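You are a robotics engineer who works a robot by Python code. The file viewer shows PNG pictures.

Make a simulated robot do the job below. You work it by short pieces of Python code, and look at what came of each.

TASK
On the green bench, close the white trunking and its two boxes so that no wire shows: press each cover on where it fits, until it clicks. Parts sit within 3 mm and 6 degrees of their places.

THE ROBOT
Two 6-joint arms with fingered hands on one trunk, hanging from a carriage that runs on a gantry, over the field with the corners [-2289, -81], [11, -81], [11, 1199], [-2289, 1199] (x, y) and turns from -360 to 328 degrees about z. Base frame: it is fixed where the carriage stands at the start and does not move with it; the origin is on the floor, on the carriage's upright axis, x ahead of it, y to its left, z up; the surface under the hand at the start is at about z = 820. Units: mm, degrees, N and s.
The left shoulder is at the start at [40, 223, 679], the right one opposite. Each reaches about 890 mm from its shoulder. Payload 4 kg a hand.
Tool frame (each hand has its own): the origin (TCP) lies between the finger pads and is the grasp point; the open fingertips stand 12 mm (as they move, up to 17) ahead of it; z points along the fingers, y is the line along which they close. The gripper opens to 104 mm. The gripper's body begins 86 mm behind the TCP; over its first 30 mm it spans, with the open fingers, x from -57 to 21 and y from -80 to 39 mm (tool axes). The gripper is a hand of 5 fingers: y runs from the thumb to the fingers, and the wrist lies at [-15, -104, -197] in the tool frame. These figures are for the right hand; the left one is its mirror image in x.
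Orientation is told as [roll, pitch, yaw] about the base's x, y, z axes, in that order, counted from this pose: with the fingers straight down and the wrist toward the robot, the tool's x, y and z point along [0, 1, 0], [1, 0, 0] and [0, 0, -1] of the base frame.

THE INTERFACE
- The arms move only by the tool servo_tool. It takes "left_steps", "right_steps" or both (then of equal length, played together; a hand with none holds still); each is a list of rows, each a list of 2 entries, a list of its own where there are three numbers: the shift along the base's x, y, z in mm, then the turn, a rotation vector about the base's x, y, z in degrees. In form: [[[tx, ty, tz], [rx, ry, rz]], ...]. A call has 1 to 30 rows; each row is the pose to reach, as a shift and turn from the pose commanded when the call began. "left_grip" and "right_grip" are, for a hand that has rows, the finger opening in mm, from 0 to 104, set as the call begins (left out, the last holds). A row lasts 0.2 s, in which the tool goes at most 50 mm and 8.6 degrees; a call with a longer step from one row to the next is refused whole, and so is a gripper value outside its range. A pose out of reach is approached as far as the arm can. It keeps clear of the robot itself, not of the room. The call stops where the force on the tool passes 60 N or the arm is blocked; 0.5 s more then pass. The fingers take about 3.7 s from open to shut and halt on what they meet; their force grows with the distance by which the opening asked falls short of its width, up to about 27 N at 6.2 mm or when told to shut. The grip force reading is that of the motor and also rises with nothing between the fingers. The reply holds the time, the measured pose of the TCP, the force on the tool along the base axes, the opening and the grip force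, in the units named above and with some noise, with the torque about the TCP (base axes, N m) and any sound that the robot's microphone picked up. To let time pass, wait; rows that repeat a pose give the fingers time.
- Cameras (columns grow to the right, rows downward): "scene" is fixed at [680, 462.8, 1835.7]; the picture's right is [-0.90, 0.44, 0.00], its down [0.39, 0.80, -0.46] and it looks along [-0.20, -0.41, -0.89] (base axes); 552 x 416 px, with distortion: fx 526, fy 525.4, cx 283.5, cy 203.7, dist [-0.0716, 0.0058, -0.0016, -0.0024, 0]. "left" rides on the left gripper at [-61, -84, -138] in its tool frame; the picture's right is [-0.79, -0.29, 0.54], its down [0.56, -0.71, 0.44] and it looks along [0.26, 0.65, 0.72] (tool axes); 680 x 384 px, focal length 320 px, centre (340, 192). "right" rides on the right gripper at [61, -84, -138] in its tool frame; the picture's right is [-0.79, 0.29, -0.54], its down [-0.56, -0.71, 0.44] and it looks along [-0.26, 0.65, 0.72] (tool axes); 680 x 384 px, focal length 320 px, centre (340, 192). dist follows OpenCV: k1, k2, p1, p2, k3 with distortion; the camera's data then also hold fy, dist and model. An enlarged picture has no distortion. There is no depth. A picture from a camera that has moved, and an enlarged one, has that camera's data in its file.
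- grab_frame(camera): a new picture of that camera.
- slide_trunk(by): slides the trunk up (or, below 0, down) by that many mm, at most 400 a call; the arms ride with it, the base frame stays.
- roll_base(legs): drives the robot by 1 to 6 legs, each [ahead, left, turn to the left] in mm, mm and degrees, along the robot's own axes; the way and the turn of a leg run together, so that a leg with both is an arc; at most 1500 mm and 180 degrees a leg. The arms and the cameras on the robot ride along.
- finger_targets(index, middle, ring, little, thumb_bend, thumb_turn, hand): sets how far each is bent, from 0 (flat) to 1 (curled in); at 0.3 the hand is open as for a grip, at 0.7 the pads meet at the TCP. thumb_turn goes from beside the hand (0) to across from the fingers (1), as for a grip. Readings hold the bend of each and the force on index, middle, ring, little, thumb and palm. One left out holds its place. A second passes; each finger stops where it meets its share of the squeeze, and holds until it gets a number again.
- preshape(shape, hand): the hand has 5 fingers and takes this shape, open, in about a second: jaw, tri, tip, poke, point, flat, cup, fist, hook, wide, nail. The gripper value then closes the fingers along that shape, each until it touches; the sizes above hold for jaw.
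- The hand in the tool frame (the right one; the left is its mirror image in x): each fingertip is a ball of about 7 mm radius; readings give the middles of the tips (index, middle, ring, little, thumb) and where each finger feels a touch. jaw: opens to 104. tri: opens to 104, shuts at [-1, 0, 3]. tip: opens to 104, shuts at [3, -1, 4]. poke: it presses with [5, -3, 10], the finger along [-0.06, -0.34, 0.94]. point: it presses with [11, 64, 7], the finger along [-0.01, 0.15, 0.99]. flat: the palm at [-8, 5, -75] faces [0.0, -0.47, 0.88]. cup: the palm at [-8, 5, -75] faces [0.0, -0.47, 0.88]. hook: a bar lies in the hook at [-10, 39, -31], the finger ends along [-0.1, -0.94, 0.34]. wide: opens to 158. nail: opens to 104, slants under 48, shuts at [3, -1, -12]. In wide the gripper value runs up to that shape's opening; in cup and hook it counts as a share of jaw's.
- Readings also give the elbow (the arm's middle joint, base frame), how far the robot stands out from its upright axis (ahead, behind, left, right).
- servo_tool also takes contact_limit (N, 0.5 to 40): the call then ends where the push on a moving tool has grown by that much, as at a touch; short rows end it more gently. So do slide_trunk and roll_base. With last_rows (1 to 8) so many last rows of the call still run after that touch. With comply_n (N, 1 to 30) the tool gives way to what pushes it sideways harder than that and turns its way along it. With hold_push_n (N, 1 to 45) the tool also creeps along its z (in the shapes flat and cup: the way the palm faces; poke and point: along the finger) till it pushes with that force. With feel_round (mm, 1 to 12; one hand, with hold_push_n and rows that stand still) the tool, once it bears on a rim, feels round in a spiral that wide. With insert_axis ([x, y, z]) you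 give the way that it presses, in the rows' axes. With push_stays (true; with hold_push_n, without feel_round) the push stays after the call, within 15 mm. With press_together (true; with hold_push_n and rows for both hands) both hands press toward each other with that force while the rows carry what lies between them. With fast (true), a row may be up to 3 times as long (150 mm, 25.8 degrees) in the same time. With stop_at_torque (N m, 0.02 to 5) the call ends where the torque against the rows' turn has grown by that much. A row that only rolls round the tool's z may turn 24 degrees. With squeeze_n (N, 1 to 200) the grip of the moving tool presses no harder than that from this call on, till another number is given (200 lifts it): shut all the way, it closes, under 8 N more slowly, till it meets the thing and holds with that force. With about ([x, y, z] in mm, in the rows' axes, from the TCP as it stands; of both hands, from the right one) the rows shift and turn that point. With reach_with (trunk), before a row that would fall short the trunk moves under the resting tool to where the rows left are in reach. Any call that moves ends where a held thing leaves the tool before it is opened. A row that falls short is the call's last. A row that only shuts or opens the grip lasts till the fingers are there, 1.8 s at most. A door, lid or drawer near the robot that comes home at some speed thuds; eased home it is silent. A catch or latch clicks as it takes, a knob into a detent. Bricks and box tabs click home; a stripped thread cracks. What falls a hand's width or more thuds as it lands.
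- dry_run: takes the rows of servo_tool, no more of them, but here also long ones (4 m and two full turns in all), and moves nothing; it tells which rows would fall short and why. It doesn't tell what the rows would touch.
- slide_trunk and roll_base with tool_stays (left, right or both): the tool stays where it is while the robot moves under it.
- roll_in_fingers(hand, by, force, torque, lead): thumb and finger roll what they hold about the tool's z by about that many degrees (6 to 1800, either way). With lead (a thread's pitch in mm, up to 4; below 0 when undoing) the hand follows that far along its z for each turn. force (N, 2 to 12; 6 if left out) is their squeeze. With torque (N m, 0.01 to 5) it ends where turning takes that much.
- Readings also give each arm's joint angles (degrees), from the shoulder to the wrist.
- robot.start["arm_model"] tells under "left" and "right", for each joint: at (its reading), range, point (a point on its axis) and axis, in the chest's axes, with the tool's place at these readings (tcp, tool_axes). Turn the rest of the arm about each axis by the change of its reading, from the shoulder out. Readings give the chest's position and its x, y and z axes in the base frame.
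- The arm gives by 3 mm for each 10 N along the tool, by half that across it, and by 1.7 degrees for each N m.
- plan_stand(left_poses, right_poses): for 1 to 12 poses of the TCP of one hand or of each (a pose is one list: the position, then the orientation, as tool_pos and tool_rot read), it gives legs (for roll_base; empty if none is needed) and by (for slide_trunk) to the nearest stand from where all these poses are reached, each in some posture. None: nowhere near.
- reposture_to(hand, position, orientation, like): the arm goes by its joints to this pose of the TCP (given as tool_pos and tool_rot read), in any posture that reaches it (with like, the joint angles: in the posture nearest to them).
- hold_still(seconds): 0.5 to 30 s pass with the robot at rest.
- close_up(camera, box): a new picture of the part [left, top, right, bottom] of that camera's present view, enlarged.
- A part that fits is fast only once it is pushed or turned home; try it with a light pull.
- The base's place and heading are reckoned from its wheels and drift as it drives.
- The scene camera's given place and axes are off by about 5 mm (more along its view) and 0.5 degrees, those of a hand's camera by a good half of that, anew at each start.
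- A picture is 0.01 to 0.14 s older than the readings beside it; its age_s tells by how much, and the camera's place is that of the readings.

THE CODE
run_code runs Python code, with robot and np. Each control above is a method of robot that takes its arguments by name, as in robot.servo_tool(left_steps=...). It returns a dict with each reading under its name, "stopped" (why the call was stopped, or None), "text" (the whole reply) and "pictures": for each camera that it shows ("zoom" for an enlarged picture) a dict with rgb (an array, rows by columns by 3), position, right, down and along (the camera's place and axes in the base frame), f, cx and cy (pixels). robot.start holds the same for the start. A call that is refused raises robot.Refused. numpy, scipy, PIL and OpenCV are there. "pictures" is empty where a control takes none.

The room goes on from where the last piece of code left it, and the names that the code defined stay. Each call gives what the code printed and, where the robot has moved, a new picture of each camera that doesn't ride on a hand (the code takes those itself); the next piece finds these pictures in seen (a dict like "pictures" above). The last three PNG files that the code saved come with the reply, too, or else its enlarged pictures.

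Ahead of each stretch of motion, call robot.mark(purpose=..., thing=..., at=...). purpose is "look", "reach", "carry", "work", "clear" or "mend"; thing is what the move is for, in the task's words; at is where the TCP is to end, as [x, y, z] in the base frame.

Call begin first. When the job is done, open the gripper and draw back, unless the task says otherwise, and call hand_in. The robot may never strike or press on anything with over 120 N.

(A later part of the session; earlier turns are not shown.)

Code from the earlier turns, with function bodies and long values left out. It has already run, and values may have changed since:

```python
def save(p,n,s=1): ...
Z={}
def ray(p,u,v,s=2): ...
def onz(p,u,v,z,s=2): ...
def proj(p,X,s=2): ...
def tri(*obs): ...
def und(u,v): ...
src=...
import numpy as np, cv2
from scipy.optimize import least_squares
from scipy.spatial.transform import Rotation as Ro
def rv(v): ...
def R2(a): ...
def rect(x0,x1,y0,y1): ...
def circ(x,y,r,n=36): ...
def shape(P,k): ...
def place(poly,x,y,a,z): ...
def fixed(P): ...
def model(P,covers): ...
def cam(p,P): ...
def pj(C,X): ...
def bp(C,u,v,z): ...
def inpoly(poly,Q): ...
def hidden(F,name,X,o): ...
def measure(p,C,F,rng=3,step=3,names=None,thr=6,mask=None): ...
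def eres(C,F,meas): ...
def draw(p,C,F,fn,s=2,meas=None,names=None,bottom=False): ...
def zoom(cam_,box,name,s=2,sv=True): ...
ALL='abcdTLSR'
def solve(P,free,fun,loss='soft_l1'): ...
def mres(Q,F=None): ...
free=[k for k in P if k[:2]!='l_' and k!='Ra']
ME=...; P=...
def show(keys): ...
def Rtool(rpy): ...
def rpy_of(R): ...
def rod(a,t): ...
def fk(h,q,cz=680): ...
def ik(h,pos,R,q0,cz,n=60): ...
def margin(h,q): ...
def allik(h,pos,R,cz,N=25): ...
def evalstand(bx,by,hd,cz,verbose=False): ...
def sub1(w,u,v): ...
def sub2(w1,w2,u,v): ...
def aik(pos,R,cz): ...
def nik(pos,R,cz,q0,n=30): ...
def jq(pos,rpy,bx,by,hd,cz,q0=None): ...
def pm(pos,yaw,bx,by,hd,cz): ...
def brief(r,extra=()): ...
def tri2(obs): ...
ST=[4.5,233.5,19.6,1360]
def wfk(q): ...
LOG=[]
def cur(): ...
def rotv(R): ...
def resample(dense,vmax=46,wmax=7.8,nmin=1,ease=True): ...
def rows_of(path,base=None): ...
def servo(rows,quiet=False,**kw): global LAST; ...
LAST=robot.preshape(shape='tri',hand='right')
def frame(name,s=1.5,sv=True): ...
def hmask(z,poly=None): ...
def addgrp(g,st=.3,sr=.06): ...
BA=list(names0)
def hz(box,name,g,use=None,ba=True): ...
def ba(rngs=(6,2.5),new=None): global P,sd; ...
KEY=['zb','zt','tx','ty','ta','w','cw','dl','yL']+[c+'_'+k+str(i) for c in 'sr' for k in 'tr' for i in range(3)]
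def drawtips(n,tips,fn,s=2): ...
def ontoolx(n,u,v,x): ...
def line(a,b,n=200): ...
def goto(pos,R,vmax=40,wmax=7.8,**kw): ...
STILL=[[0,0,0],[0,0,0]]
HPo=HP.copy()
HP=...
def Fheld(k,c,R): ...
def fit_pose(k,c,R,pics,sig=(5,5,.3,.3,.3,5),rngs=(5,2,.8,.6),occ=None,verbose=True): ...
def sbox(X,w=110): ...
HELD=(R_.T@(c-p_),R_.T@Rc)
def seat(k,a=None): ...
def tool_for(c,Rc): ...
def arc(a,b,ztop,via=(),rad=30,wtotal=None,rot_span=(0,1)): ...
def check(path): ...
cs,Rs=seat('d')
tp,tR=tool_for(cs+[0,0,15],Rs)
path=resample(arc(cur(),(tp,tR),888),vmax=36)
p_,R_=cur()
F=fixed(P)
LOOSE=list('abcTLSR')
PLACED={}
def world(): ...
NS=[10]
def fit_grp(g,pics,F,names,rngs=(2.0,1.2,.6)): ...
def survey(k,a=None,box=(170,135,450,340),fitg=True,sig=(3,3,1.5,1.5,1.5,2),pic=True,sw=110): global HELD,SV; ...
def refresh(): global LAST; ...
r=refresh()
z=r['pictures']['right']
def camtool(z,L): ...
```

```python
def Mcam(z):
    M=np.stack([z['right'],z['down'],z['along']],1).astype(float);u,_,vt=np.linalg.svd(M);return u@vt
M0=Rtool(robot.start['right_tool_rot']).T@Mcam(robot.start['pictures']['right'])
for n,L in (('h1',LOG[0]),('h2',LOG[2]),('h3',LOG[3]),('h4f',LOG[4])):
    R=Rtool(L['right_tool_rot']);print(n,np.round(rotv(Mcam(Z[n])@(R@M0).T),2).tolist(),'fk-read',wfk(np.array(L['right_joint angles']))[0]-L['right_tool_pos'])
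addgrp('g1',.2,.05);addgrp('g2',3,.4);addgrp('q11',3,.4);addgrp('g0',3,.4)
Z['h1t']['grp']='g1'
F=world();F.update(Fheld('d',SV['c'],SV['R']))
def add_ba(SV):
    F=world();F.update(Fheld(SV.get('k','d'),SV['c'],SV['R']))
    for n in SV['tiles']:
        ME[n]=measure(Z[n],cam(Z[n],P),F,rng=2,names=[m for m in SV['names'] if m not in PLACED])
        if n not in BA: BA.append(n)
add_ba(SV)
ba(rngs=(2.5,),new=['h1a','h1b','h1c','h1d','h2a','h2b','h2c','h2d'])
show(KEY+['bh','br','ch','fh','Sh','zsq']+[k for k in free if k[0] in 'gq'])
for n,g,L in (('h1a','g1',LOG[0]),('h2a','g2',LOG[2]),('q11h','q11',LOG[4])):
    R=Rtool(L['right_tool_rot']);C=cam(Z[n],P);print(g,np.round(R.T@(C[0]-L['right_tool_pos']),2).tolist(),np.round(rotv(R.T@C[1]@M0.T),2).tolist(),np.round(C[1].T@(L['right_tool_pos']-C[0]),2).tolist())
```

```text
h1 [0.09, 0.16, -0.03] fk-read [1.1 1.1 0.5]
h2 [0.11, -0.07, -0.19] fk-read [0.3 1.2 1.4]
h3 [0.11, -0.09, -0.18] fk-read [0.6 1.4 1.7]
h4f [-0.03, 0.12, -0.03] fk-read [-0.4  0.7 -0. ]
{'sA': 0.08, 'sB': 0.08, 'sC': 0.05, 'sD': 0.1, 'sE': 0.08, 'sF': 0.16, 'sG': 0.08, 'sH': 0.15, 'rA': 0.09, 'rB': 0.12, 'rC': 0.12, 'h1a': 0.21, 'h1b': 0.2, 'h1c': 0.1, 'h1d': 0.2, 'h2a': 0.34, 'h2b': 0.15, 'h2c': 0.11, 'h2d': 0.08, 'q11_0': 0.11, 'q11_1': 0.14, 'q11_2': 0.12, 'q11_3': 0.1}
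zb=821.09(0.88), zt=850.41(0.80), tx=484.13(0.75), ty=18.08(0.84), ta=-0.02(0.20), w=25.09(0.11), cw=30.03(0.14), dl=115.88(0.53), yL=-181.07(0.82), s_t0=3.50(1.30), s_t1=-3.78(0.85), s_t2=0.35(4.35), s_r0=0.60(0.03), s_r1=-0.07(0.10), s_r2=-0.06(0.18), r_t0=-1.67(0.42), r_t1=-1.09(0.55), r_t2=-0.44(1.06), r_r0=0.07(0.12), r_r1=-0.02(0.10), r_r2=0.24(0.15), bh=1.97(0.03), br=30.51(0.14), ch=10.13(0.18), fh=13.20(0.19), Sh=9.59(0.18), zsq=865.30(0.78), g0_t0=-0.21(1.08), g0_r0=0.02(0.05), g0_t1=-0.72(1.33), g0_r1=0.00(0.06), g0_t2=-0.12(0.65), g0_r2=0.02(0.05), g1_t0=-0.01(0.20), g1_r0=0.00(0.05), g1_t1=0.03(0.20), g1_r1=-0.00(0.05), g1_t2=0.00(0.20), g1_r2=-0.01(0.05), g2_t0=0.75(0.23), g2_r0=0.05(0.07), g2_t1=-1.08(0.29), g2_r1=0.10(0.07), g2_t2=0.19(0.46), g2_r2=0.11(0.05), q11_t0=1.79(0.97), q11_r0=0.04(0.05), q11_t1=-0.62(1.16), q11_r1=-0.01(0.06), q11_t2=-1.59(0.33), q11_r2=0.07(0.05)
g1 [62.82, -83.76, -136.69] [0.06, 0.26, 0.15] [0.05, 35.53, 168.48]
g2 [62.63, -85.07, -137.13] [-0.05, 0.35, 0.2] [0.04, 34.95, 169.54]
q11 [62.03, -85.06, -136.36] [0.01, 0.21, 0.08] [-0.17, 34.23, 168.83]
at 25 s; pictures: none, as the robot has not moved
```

```python
MOUNT=np.array([60.45,-84.5,-136.8])
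def retie(z):
    p_,R_=cur();M=R_@M0;z['position']=p_+R_@MOUNT;z['right'],z['down'],z['along']=M.T;return z
def hz(box,name,g,use=None,ba=False):
    z=retie(zoom('right',box,name,sv=False));z['grp']=g;z['mask']=hmask(z);z['use']=use
    return z
GX=np.zeros(6);HELD=(np.array([28.4,1,1.3]),HELD[1])
survey('d')
def corr(dz):
    p_,R_=cur();D=SV['Rs']@SV['R'].T
    pt2=SV['cs']+[0,0,dz]+D@(SV['pt']-SV['c'])
    return pt2-SV['pt'],rotv(D)
def L3(v): return [float(x) for x in v]
dp,dr=corr(11.5);print(dp,dr)
servo([[L3(dp*[1,1,.6]),L3(dr)],[L3(dp),L3(dr)]])
survey('d');
```

```text
grp [-0.54, -0.49, -0.33, 0.02, 0.11, 0.04] {'q12_0': (302, 0.11), 'q12_1': (77, 0.14), 'q12_2': (39, 0.11), 'q12_3': (50, 0.1)}
fit d [485.92, -72.37, 870.48] rpy [-0.21, 0.43, 0.4] sd [0.02, 0.04, 0.04, 0.07, 0.11, 0.04] {'q12h': (81, 0.04), 'q12s': (119, 0.18)}
in hand [28.39, 1.03, -0.12] slip [-0.01, 0.03, -1.42] [-0.1, 0.1, 0.04] tcp true-read [-0.75, -0.38, -0.52]
ERR pos [1.82, 0.08, 18.07] rot [-0.21, 0.43, 0.42]
[-2.  -0.1 -6.7] [ 0.2 -0.4 -0.4]
t 25.4 stopped None | pos [483.3, -100.2, 863.3] rot [0.3, -1.3, 2.0] F [0.3, 0.3, -0.4] M [-0.02, 0.02, 0.02] open 22.8 gf 19.6
    right_touch : [[7.1, 15.7, 3.6], [-10.4, 15.2, 3.6], None, None, [-0.6, -14.7, 2.5]]
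    right joints allow a turn about the tool's z of : [110.0, -40.0]
grp [-0.35, -0.3, 0.7, 0.03, 0.1, 0.11] {'q13_0': (314, 0.13), 'q13_1': (26, 0.12), 'q13_2': (33, 0.09), 'q13_3': (62, 0.12)}
fit d [483.07, -71.27, 863.67] rpy [0.21, 0.04, 0.37] sd [0.02, 0.04, 0.04, 0.08, 0.11, 0.04] {'q13h': (83, 0.05), 'q13s': (116, 0.12)}
in hand [28.95, 1.31, 0.34] slip [0.56, 0.28, 0.46] [-0.19, -0.0, 0.01] tcp true-read [-0.48, -0.06, 0.51]
ERR pos [-1.02, 1.18, 11.26] rot [0.21, 0.04, 0.39]
at 25 s; pictures: scene, o1.png, o2.png
```

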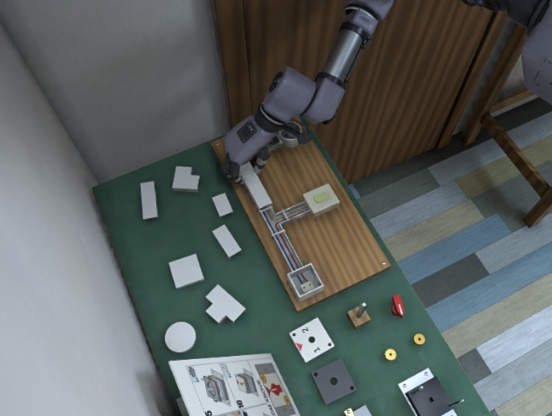

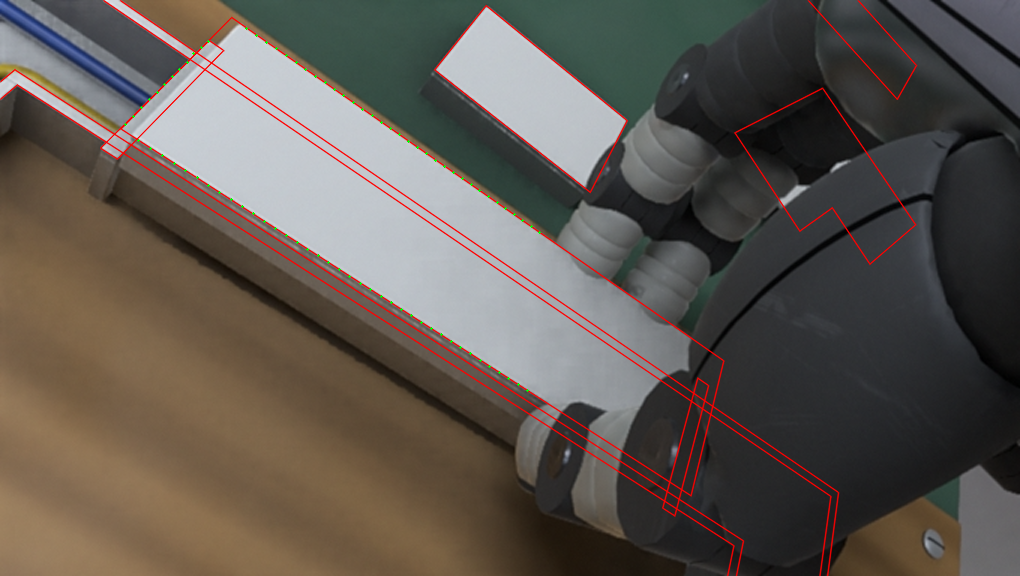

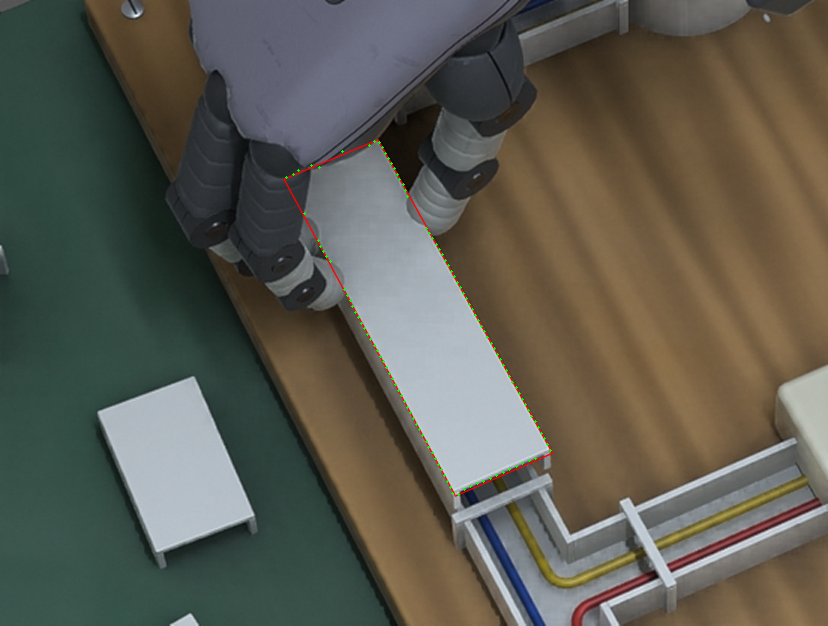

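```python
src=src.replace("thr=6,mask=None):","thr=6,mask=None,first=False):").replace("        ok&=(gm>thr)&(j>0)","""        if first:
            pk=(g>=np.roll(g,1,1))&(g>=np.roll(g,-1,1))&(g>np.maximum(thr,.15*gm)[:,None]);pk[:,0]=False;pk[:,-1]=False
            j=pk.argmax(1);gm=g[np.arange(len(j)),j];g=np.minimum(g,gm[:,None])
        ok&=(gm>thr)&(j>0)""").replace("abs(sc[None]-sc[j][:,None])<1.6","abs(sc[None]-sc[j][:,None])<(1.1 if first else 1.6)")
exec(src)
def fit_pose(k,c,R,pics,sig=(5,5,.3,.3,.3,5),rngs=(5,2,.8,.6),occ=None,verbose=True):
    x=np.zeros(6);sig=np.array(sig,float);Cs={n:cam(Z[n],P) for n in pics}
    for it,rg in enumerate(rngs):
        F=dict(occ or {});F.update(Fheld(k,c+x[:3],rv(x[3:])@R))
        M={n:measure(Z[n],Cs[n],F,rng=max(2,rg*Z[n]['f']/np.linalg.norm(c-Cs[n][0])),step=2,names=[k],first=it<len(rngs)-1) for n in pics}
        def f(x):
            F=Fheld(k,c+x[:3],rv(x[3:])@R)
            r=np.concatenate([eres(Cs[n],F,M[n])/(.5 if Z[n]['cam']=='scene' else max(.5,Z[n]['f']/1200)) for n in pics])
            return np.r_[np.sign(r)*np.sqrt(np.log1p(r*r) if rg<1.5 else 2*(np.sqrt(1+r*r)-1)),x/sig]
        s=least_squares(f,x,method='lm');x=s.x
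    sdv=np.sqrt(np.diag(np.linalg.inv(s.jac.T@s.jac)));c2=c+x[:3];R2_=rv(x[3:])@R;F=Fheld(k,c2,R2_)
    if verbose: print('fit',k,np.round(c2,2).tolist(),'rpy',np.round(Ro.from_matrix(R2_).as_euler('xyz',degrees=True),2).tolist(),'sd',np.round(sdv,2).tolist(),{n:(sum(len(m[1]) for m in M[n]),round(float(np.median(abs(eres(Cs[n],F,M[n])))),2)) for n in pics if M[n]})
    return c2,R2_,M
HELD=(np.array([28.4,1,0]),HELD[1]);survey('d');
z=zoom('scene',sbox([484,-14,852],50),'sz',sv=False);F=world();F.update(Fheld('d',SV['c'],SV['R']));draw(z,cam(z,P),F,'o3.png',bottom=True,names=['d','b2'])
```

```text
grp [-0.35, -0.3, 0.7, 0.03, 0.1, 0.11] {'q14_0': (313, 0.13), 'q14_1': (26, 0.13), 'q14_2': (33, 0.08), 'q14_3': (62, 0.12)}
fit d [483.09, -72.84, 863.64] rpy [0.15, 0.03, 0.37] sd [0.02, 0.03, 0.04, 0.07, 0.11, 0.04] {'q14h': (87, 0.04), 'q14s': (117, 0.13)}
in hand [27.39, 1.28, 0.36] slip [-1.01, 0.28, 0.36] [-0.01, -0.06, 0.0] tcp true-read [-0.48, -0.06, 0.51]
ERR pos [-1.0, -0.39, 11.23] rot [0.15, 0.03, 0.39]
at 25 s; pictures: o1.png, o2.png, o3.png
```

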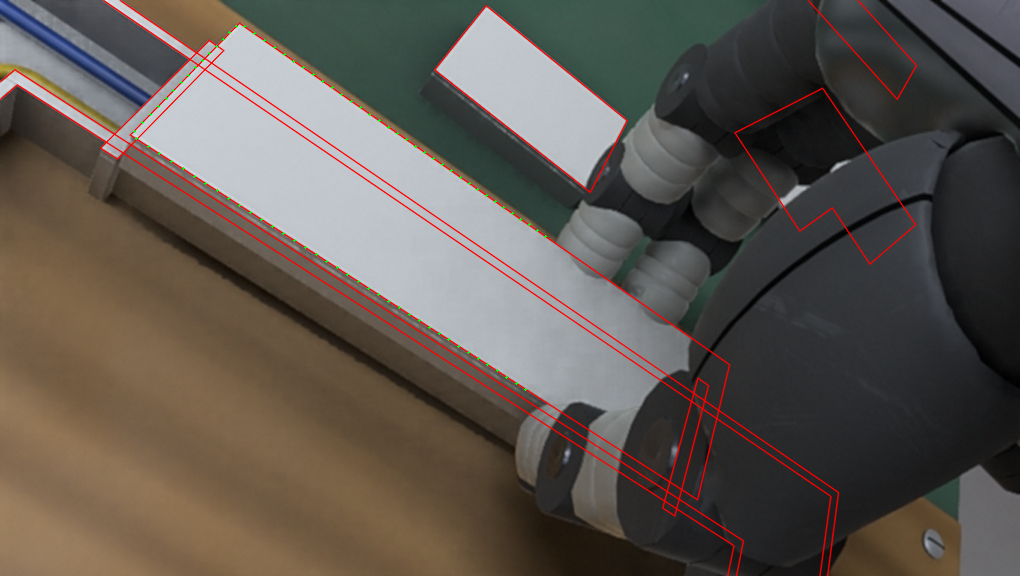

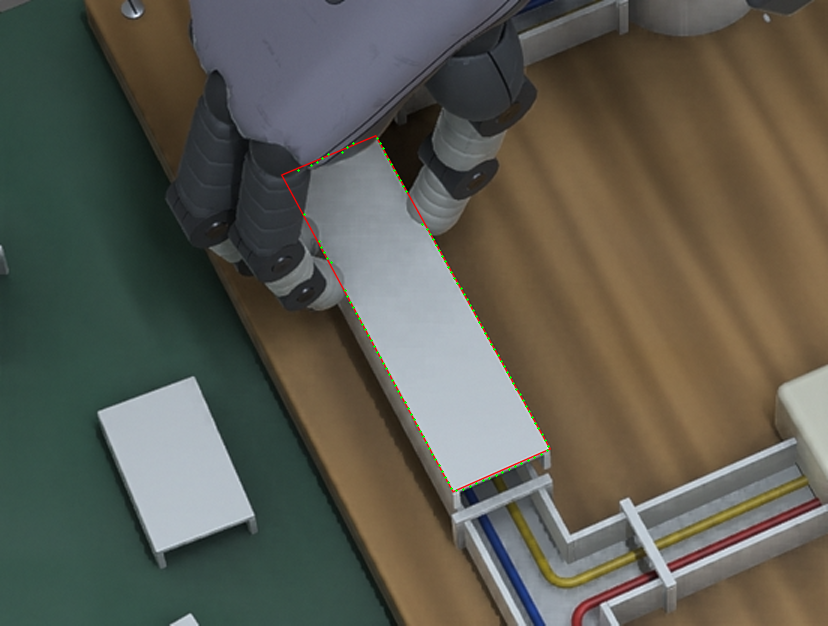

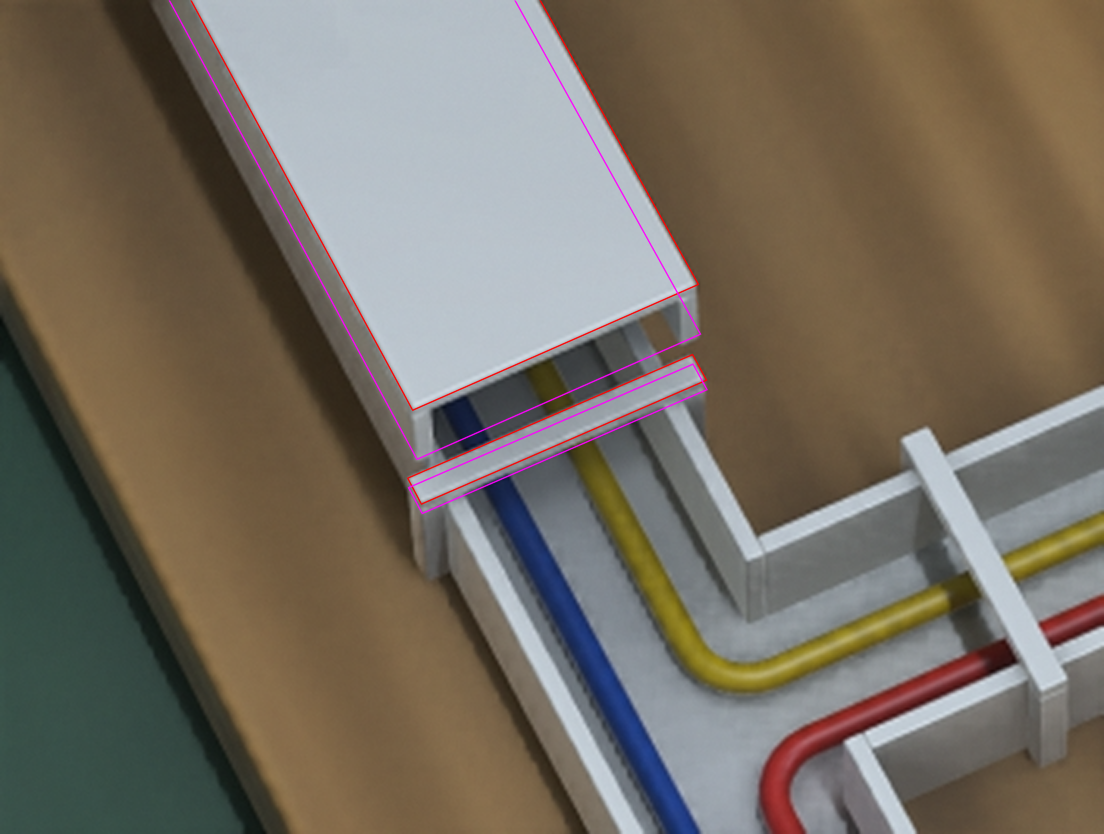

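```python
dp,dr=corr(10.8);print(dp,dr)
rows=[[L3(dp),L3(dr)]]+[[L3(dp-[0,0,d]),L3(dr)] for d in (.5,1.5,3,4.5,6,7.5,9,10.5,12)]
servo(rows,contact_limit=4)
survey('d');
```

```text
[ 0.8  0.4 -0.4] [-0.2 -0.  -0.4]
t 28.0 stopped stopped in row 10 (right hand): the force on the tool changed by as much as was asked; the commanded pose now lies on the row's line, as far along as the tool got | pos [483.1, -99.1, 854.5] rot [0.3, -1.3, 1.8] F [1.9, -1.3, 0.6] M [-0.01, 0.02, 0.02] open 23.3 gf 19.2
    right_touch : [[7.4, 16.8, 4.1], [-9.2, 15.6, 4.5], None, None, [0.5, -14.3, 3.3]]
    right joints allow a turn about the tool's z of : [110.0, -140.0]
    heard : snap
    stopped in row 10 (right hand) : the force on the tool changed by as much as was asked; the commanded pose now lies on the row's line, as far along as the tool got
grp [0.57, -0.76, -1.78, -0.03, 0.1, -0.11] {'q15_0': (308, 0.15), 'q15_1': (20, 0.15), 'q15_2': (34, 0.11), 'q15_3': (74, 0.13)}
fit d [484.05, -72.55, 852.45] rpy [0.08, 0.17, -0.52] sd [0.02, 0.03, 0.04, 0.07, 0.1, 0.03] {'q15h': (87, 0.05), 'q15s': (115, 0.1)}
in hand [27.53, 1.53, 0.32] slip [0.14, 0.26, -0.04] [0.14, -0.02, 0.46] tcp true-read [0.22, -1.02, -1.89]
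ERR pos [-0.04, -0.1, 0.04] rot [0.08, 0.17, -0.5]
at 28 s; pictures: scene, o1.png, o2.png
```

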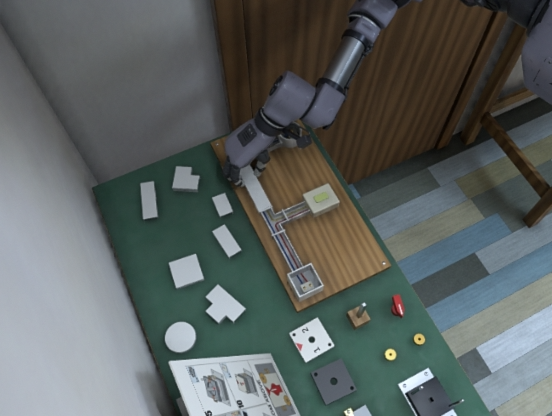

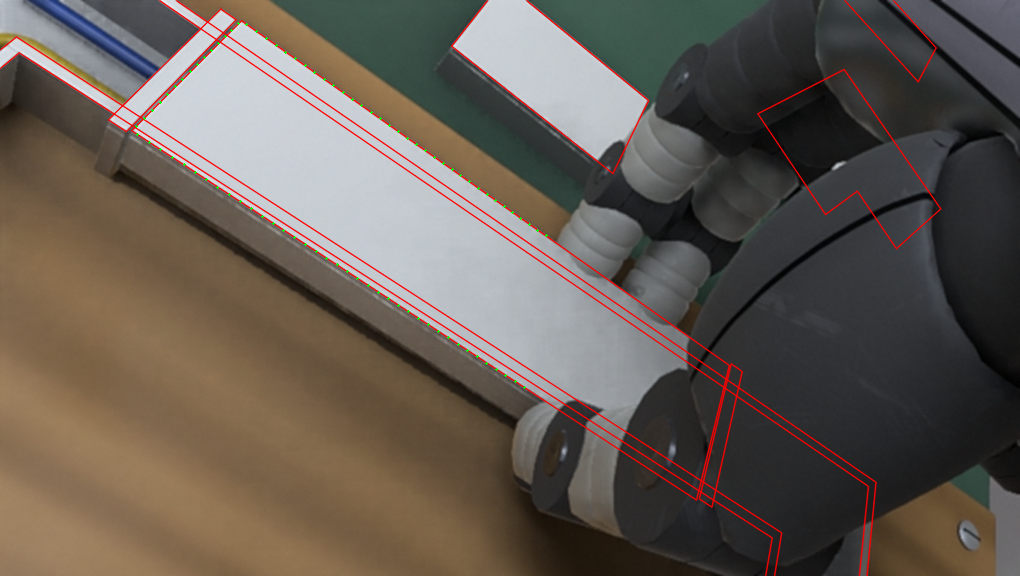

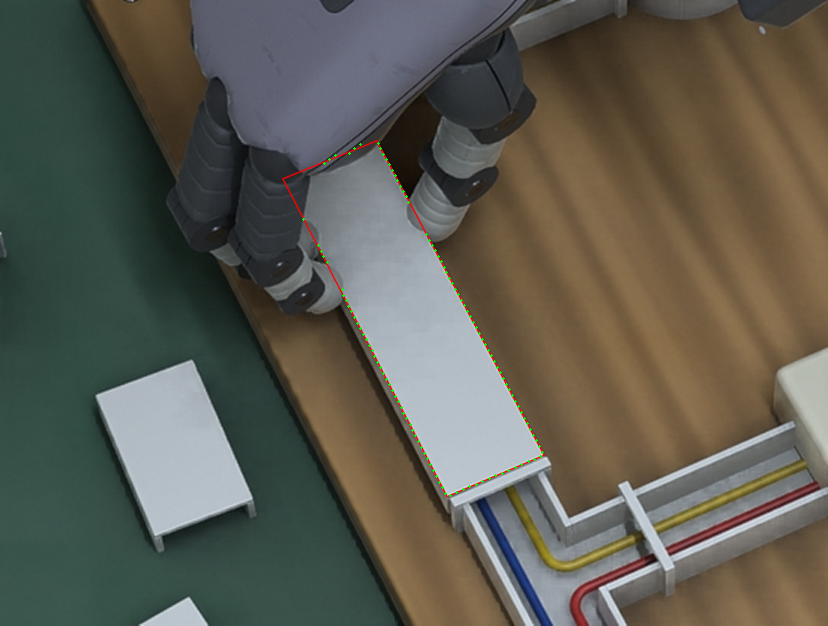

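```python
robot.mark(purpose='work',thing='longest straight cover',at=L3(cur()[0]))
servo([[[0,0,d],[0,0,0]] for d in (.7,1.4,2.1,2.8,3.5)],contact_limit=2.5)
survey('d');
```

```text
t 29.1 stopped stopped in row 3 (right hand): the force on the tool changed by as much as was asked; the commanded pose now lies on the row's line, as far along as the tool got | pos [482.9, -98.9, 854.5] rot [0.3, -1.3, 1.7] F [2.7, -1.1, -1.6] M [-0.01, -0.02, -0.01] open 23.3 gf 19.4
    right_touch : [[7.0, 15.4, 3.6], [-9.6, 14.3, 3.6], None, None, [-0.1, -14.1, 3.0]]
    right joints allow a turn about the tool's z of : [110.0, -140.0]
    stopped in row 3 (right hand) : the force on the tool changed by as much as was asked; the commanded pose now lies on the row's line, as far along as the tool got
grp [0.57, -0.9, -1.7, -0.01, 0.07, -0.1] {'q16_0': (308, 0.15), 'q16_1': (21, 0.11), 'q16_2': (36, 0.16), 'q16_3': (75, 0.13)}
fit d [484.05, -72.55, 852.46] rpy [0.05, 0.2, -0.52] sd [0.02, 0.03, 0.04, 0.07, 0.1, 0.03] {'q16h': (87, 0.05), 'q16s': (116, 0.11)}
in hand [27.38, 1.61, 0.41] slip [-0.15, 0.07, 0.09] [0.07, -0.05, -0.09] tcp true-read [0.3, -1.06, -1.8]
ERR pos [-0.05, -0.1, 0.05] rot [0.05, 0.2, -0.5]
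at 29 s; pictures: scene, o1.png, o2.png
```

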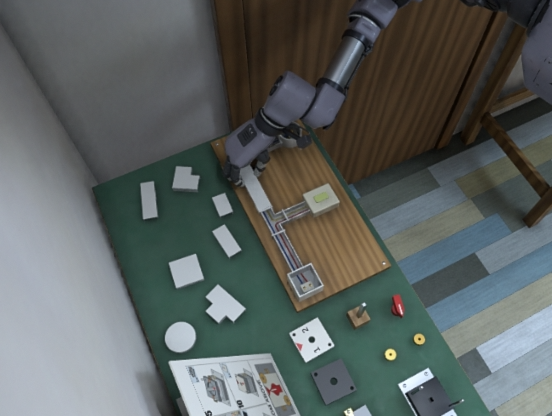

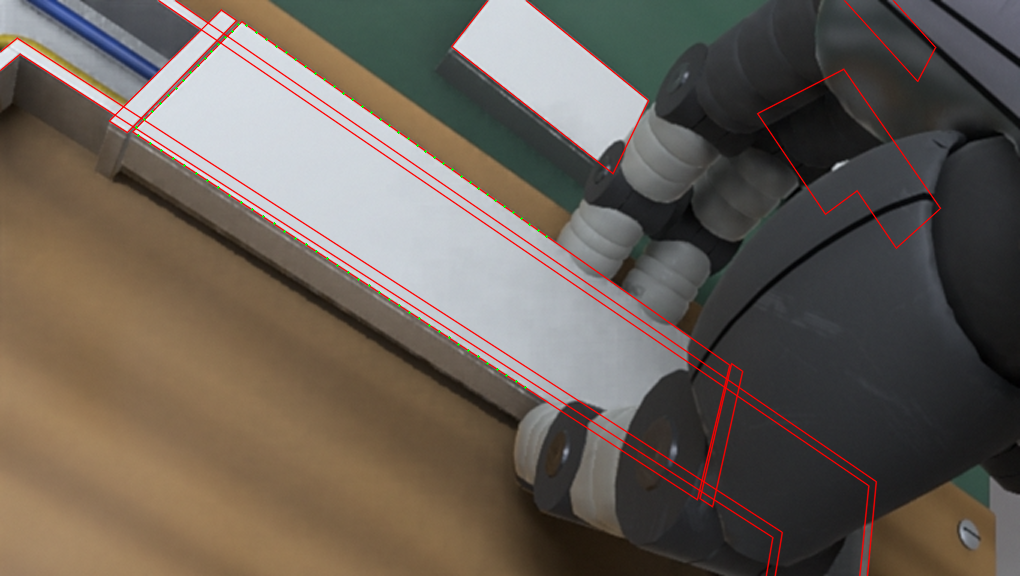

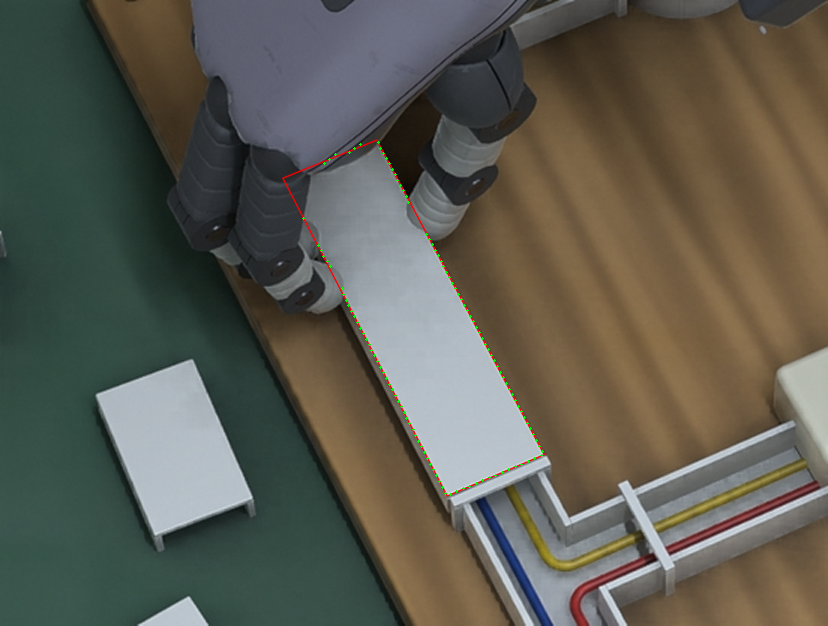

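```python
PLACED['d']=(SV['c'],SV['R'])
C=cam(Z['sE'],P);print('board edge',bp(C,692/2,0,P['zboard']),bp(C,1104/2,792/2,P['zboard']),P['zboard'])
C=cam(Z['rB'],P);print(bp(C,180/2,0,P['zboard']),bp(C,1220/2,567/2,P['zboard']))
print(model(P,ALL)['a'][0]);print(model(P,ALL)['b'][0])
z=zoom('scene',sbox([535,-74,830],60),'sz',sv=False);F=world()
F['board']=(np.array([[500,-200,P['zboard']],[524,-200,P['zboard']],[524,200,P['zboard']],[500,200,P['zboard']]]),P['zboard']-P['zb'],1,[])
draw(z,cam(z,P),F,'o3.png',bottom=True,names=['a','board'])
```

```text
board edge [523.8 -99.9 836.5] [523.1  88.8 836.5] 836.4664670460681
[521.9  51.2 836.5] [ 521.3 -225.5  836.5]
[[ 543.3  -98.6  831.2]
 [ 573.3 -100.1  831.2]
 [ 575.8  -50.1  831.2]
 [ 545.8  -48.6  831.2]]
[[574.4 -28.5 831.2]
 [604.2 -24.9 831.2]
 [595.8  44.6 831.2]
 [566.   41.  831.2]]
at 29 s; pictures: o3.png
```

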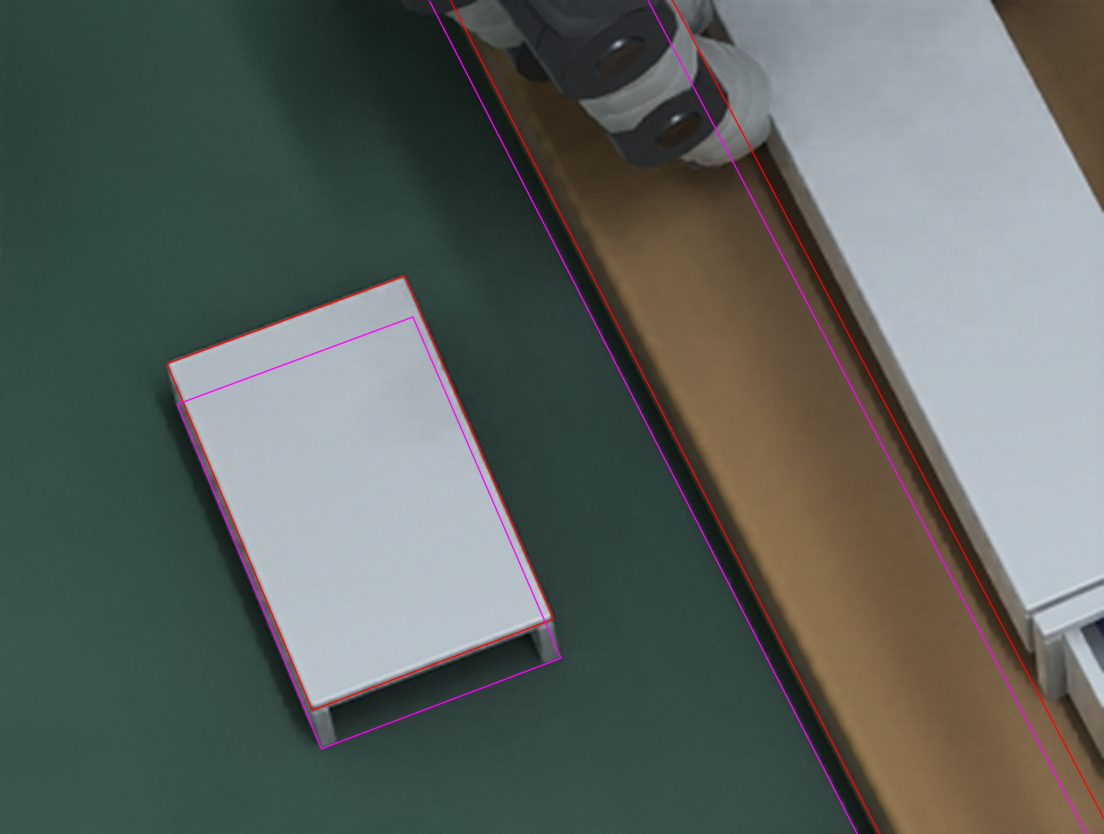

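```python
HPc=HP.copy()
def release(op,thing):
    robot.mark(purpose='clear',thing=thing,at=L3(cur()[0]))
    servo([STILL],right_grip=op)
def grasp_pose(k,off=(0,0),dyaw=0,z=832):
    R=Rtool([0,0,P[k+'a']+dyaw]);q=np.array([P[k+'x'],P[k+'y']])+R2(P[k+'a'])@np.array(off,float);return np.r_[q,z],R
def locate(k,pic=True):
    # true tool pose from the hand camera, and a check that cover k still lies where the model has it
    global GX
    NS[0]+=1;g='q%d'%NS[0];p_,R_=cur();tiles=[]
    for i,b in enumerate([[0,0,340,192],[0,192,340,384],[300,192,640,384],[300,0,640,192]]):
        hz(b,g+'_%d'%i,g);tiles.append(g+'_%d'%i)
    F=world();x=fit_grp(g,tiles,F,list(F));GX=x*0
    z=hz([180,170,520,384],g+'h',g)
    o=cam(z,P)[0]-x[:3];G=rv(x[3:]);pt=o+x[:3]+G@(p_-o);print('true tcp',pt,'true-read',pt-p_)
    draw(z,cam(z,P),F,'o1.png',s=1.5)
    z=zoom('scene',sbox([P[k+'x'],P[k+'y'],835],110),g+'s',sv=False);draw(z,cam(z,P),F,'o2.png',s=1.5,names=LOOSE)
    return pt,G@R_
release(39,'longest straight cover');print(LAST['right_fingertips'])
HP=HPo
gp,gR=grasp_pose('a',(4.5,0))
robot.mark(purpose='reach',thing='shortest straight cover',at=L3(gp))
path=resample(arc(cur(),(gp+[0,0,20],gR),880,rad=14),vmax=24);check(path);print(np.array([p for p,_ in path]))
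servo(rows_of(path));pt,Rt=locate('a');print(gp-pt)
```

```text
t 30.6 stopped None | pos [482.5, -100.2, 852.3] rot [0.3, -1.3, 1.7] F [-1.3, 0.5, -0.3] M [0.0, 0.05, 0.0] open 39.0 gf 0.1
    left_mean force : [0.03, 0.21, 0.03]
    right_mean force : [0.88, -0.46, 0.23]
    right joints allow a turn about the tool's z of : [110.0, -140.0]
[[8.2, 27.1, 3.7], [-10.3, 26.8, 4.8], [-26.3, -5.8, -57.5], [-42.0, -9.3, -63.0], [0.2, -26.5, 3.3]]
rows 7 margin (np.float64(29.75877879303701), 3) ymin -244 qend [-12.4  32.7   0.  100.8  11.5 -54.9  35.3] | every row is in reach
[[ 482.5 -100.2  863.2]
 [ 492.3  -97.1  879.7]
 [ 513.1  -90.6  880. ]
 [ 533.8  -84.1  880. ]
 [ 554.6  -77.5  879.6]
 [ 564.   -74.6  862.9]
 [ 564.   -74.6  852. ]]
t 32.5 stopped None | pos [564.4, -73.1, 852.9] rot [-0.1, -0.2, -2.9] F [-0.5, -1.3, 0.9] M [0.01, 0.03, -0.02] open 39.0 gf 0.0
    right joints allow a turn about the tool's z of : [120.0, -140.0]
grp [-0.66, -1.93, -0.34, 0.07, 0.12, 0.13] {'q17_0': (139, 0.19), 'q17_1': (95, 0.16), 'q17_2': (14, 0.07)}
true tcp [563.6 -74.7 852.3] true-read [-0.8 -1.6 -0.6]
[  0.4   0.1 -20.3]
at 32 s; pictures: scene, o1.png, o2.png
```

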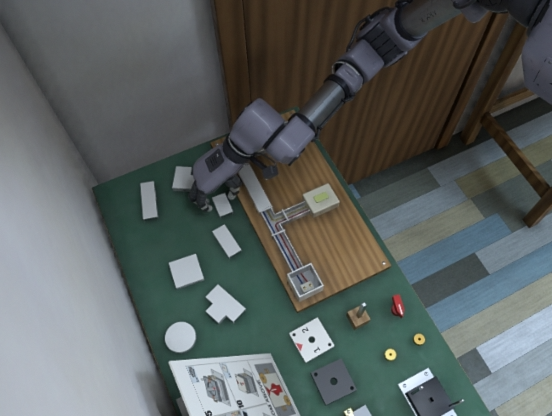

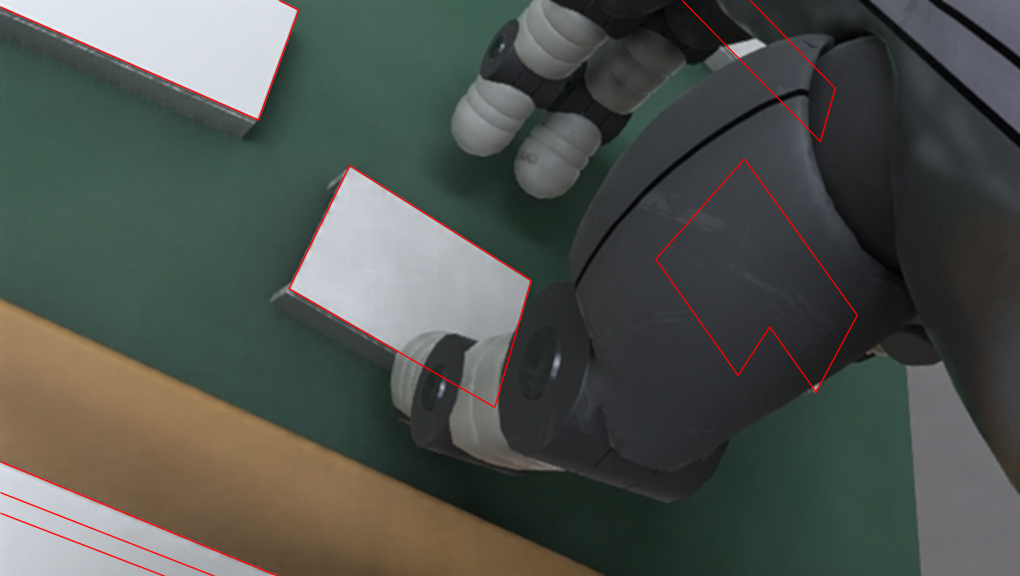

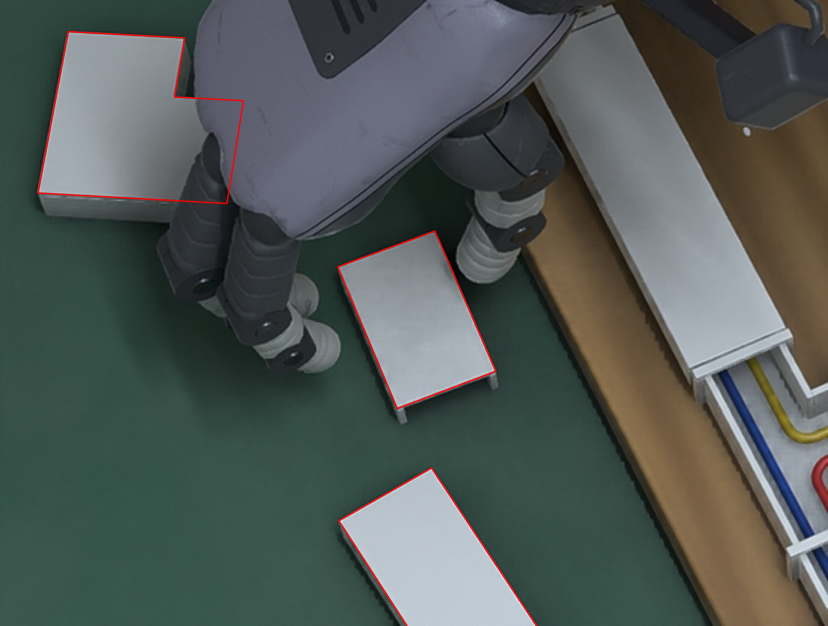

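```python
def descend(dp,dr=(0,0,0),lim=2.5,extra=.8):
    H=-dp[2];ds=list(np.linspace(0,H-4,max(1,int(np.ceil((H-4)/4.8)))+1)[1:])+[H-2,H-.6,H+extra]
    return servo([[[float(dp[0]),float(dp[1]),-float(d)],L3(dr)] for d in ds],contact_limit=lim)
descend(np.array([-.3,.1,-20.3]));print(LAST['right_finger forces'])
pt,Rt=locate('a')
```

```text
t 34.6 stopped stopped in row 7 (right hand): the force on the tool changed by as much as was asked; the commanded pose now lies on the row's line, as far along as the tool got | pos [564.7, -74.6, 832.2] rot [-0.1, -0.2, -2.9] F [-0.5, -0.3, 0.4] M [-0.01, 0.01, -0.01] open 40.2 gf 0.1
    right_touch : [None, None, None, None, [4.0, -31.2, 11.8]]
    right joints allow a turn about the tool's z of : [160.0, -170.0]
    stopped in row 7 (right hand) : the force on the tool changed by as much as was asked; the commanded pose now lies on the row's line, as far along as the tool got
[0.0, 0.0, 0.0, 0.0, 0.6, 0.1]
grp [-0.44, -0.41, 0.19, 0.09, 0.15, 0.1] {'q18_0': (119, 0.2), 'q18_1': (77, 0.32), 'q18_2': (21, 0.11), 'q18_3': (3, 0.1)}
true tcp [564.  -74.7 832.1] true-read [-0.7 -0.1 -0.1]
at 35 s; pictures: scene, o1.png, o2.png
```

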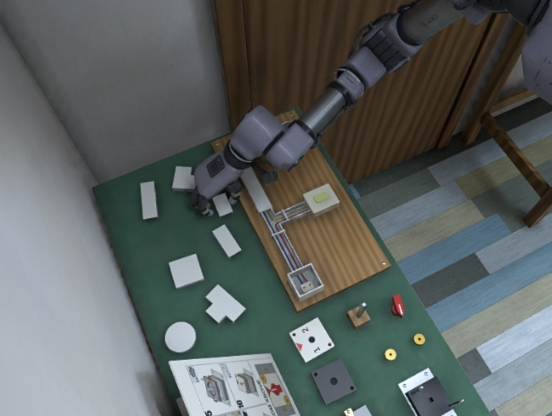

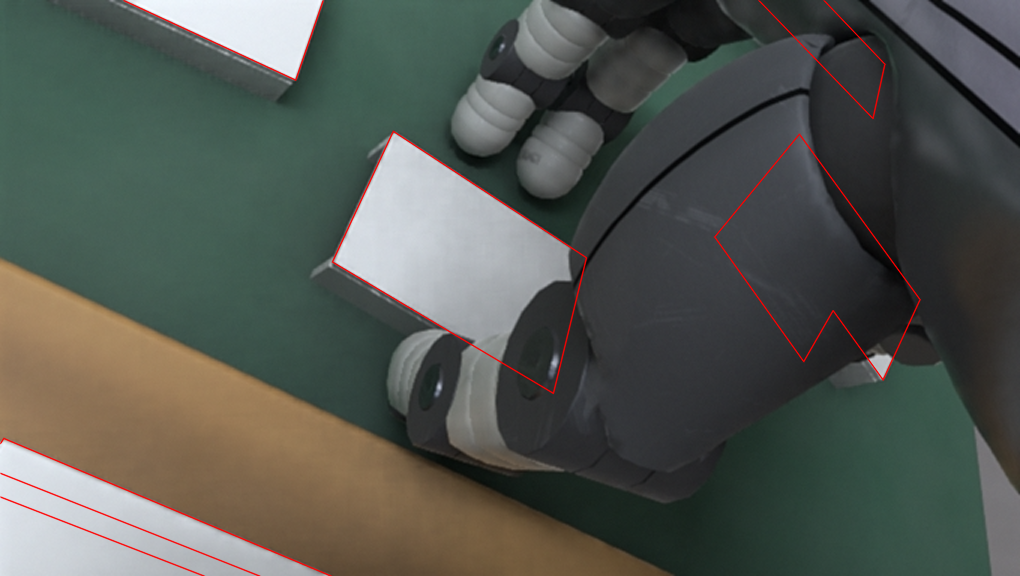

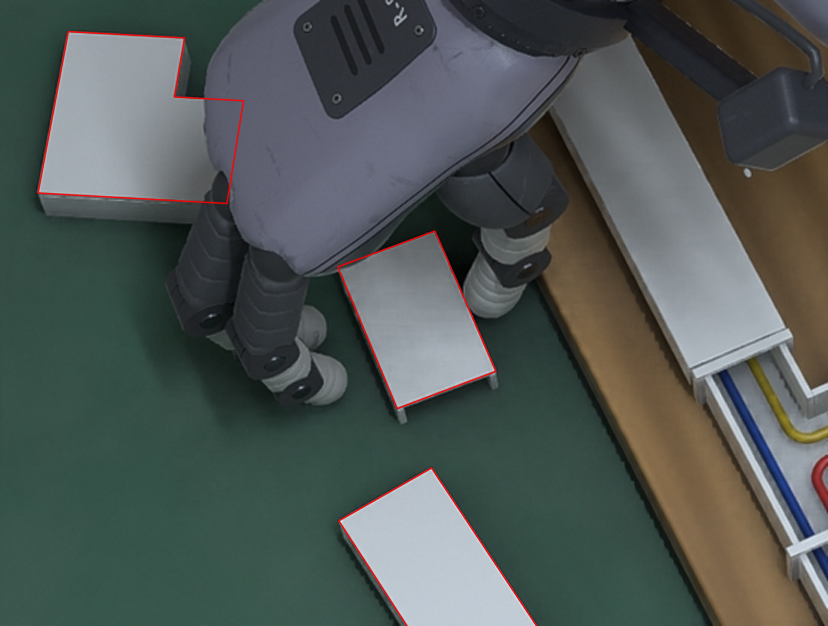

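```python
def grip(k,pt,Rt,guess=None,sq=20,a=None,box=(200,170,450,340)):
    global HELD,HP,GX
    servo([STILL],right_grip=0,squeeze_n=sq);print(LAST['right_finger forces'])
    c=np.array([P[k+'x'],P[k+'y'],P['zb']+shape(P,k)[1]]);h=Rt.T@(c-pt)
    if guess is not None: h[1]=guess
    HELD=(h,Rt.T@rv([0,0,P[k+'a']-1.5]));LOOSE.remove(k);GX=np.zeros(6)
    survey(k,a,box=box,sig=(3,3,1,2,2,4))
HP=HPc;grip('a',pt,Rt,guess=0)
```

```text
t 36.1 stopped None | pos [564.7, -74.4, 832.2] rot [-0.1, -0.3, -2.9] F [0.4, -0.2, 0.4] M [-0.01, 0.02, 0.02] open 24.0 gf 19.5
    left_mean force : [0.12, -0.06, 0.22]
    right_mean force : [-0.01, -0.05, 0.83]
    right_touch : [[7.0, 14.9, 3.6], [-9.9, 14.5, 4.3], None, None, [-0.7, -14.7, 2.6]]
    right joints allow a turn about the tool's z of : [160.0, -170.0]
[8.7, 9.3, 0.1, 0.0, 18.1, 0.0]
grp [-0.23, -0.56, 0.16, 0.15, 0.19, 0.09] {'q19_0': (119, 0.22), 'q19_1': (53, 0.48), 'q19_3': (3, 0.05)}
fit a [563.87, -74.66, 831.51] rpy [-0.77, 0.82, -3.65] sd [0.04, 0.05, 0.1, 0.23, 0.26, 0.12] {'q19h': (28, 0.11), 'q19s': (62, 0.14)}
in hand [-0.19, -0.24, 0.4] slip [-0.28, -0.24, -0.45] [0.89, -0.81, -0.74] tcp true-read [-0.58, -0.08, -0.29]
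ERR pos [137.42, -92.76, -20.9] rot [-1.26, 0.08, -93.62]
at 36 s; pictures: scene, o1.png, o2.png
```

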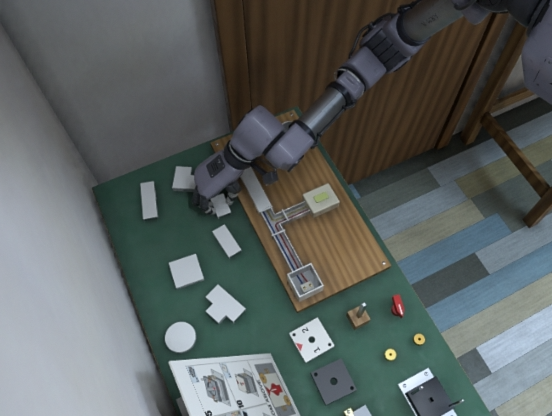

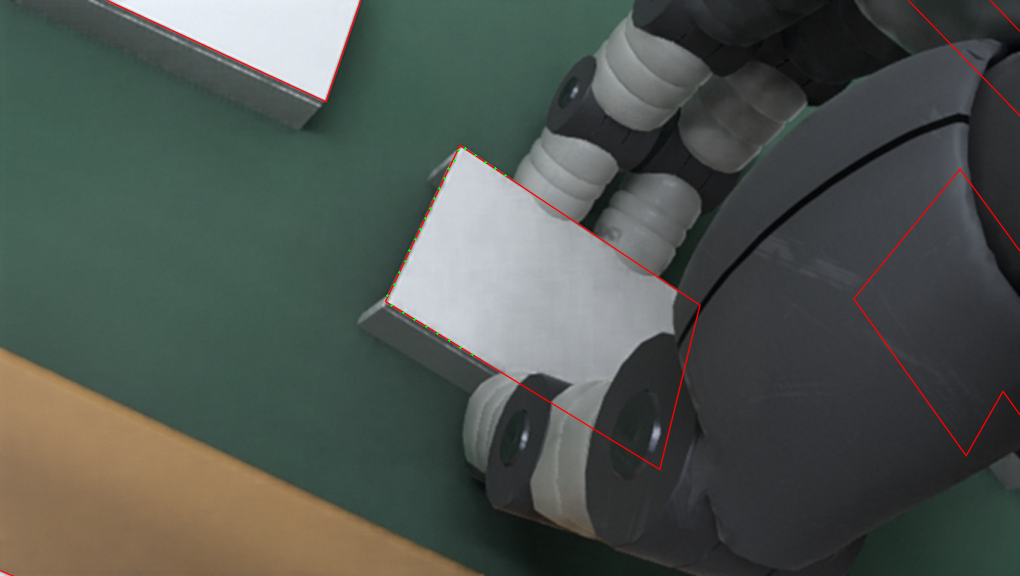

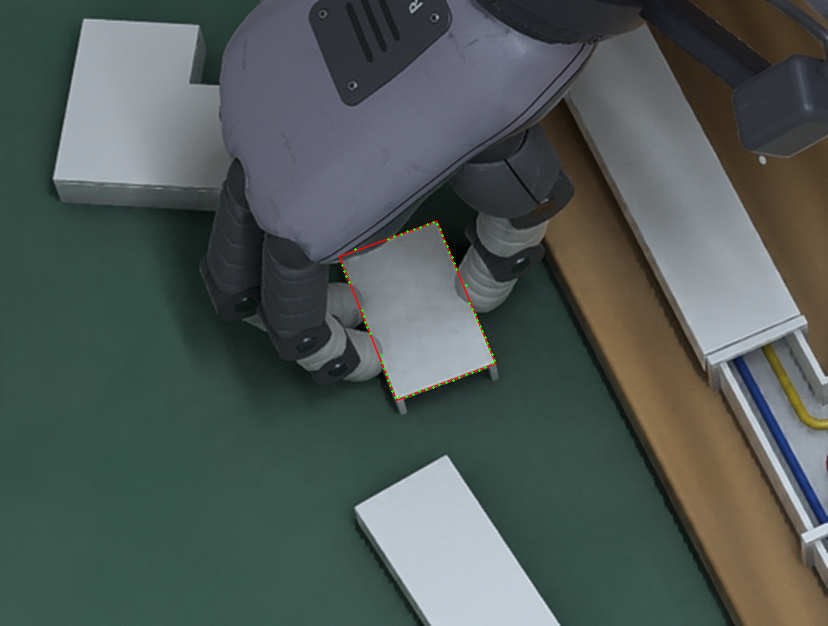

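```python
cs,Rs=seat('a');tp,tR=tool_for(cs+[0,0,19],Rs);print(cs,tp,rpy_of(tR),P['zsw'])
path=resample(arc(cur(),(tp,tR),884,rad=18),vmax=30);check(path);print(np.array([np.r_[p,rpy_of(R)[2]] for p,R in path]))
```

```text
[426.5  18.1 852.4] [426.3  18.3 871.8] [ 0.8 -0.9 90.8] 857.9614361460649
rows 15 margin (np.float64(27.227232228972568), 3) ymin -247 qend [-19.2  47.8   0.  115.   77.  -67.4 -59.9] | every row is in reach
[[564.7 -74.4 846.7  -2.9]
 [563.3 -73.5 875.3  -2. ]
 [552.3 -66.1 883.9   5.5]
 [541.  -58.5 884.   13.1]
 [530.1 -51.3 884.   20.5]
 [518.9 -43.7 884.   28.1]
 [507.6 -36.2 884.   35.7]
 [496.8 -28.9 884.   43.1]
 [485.5 -21.3 884.   50.7]
 [474.6 -14.  884.   58.1]
 [463.4  -6.5 884.   65.7]
 [452.5   0.8 884.   73.1]
 [441.2   8.3 884.   80.7]
 [430.1  15.8 881.6  88.2]
 [426.3  18.3 871.8  90.8]]
at 36 s; pictures: scene
```

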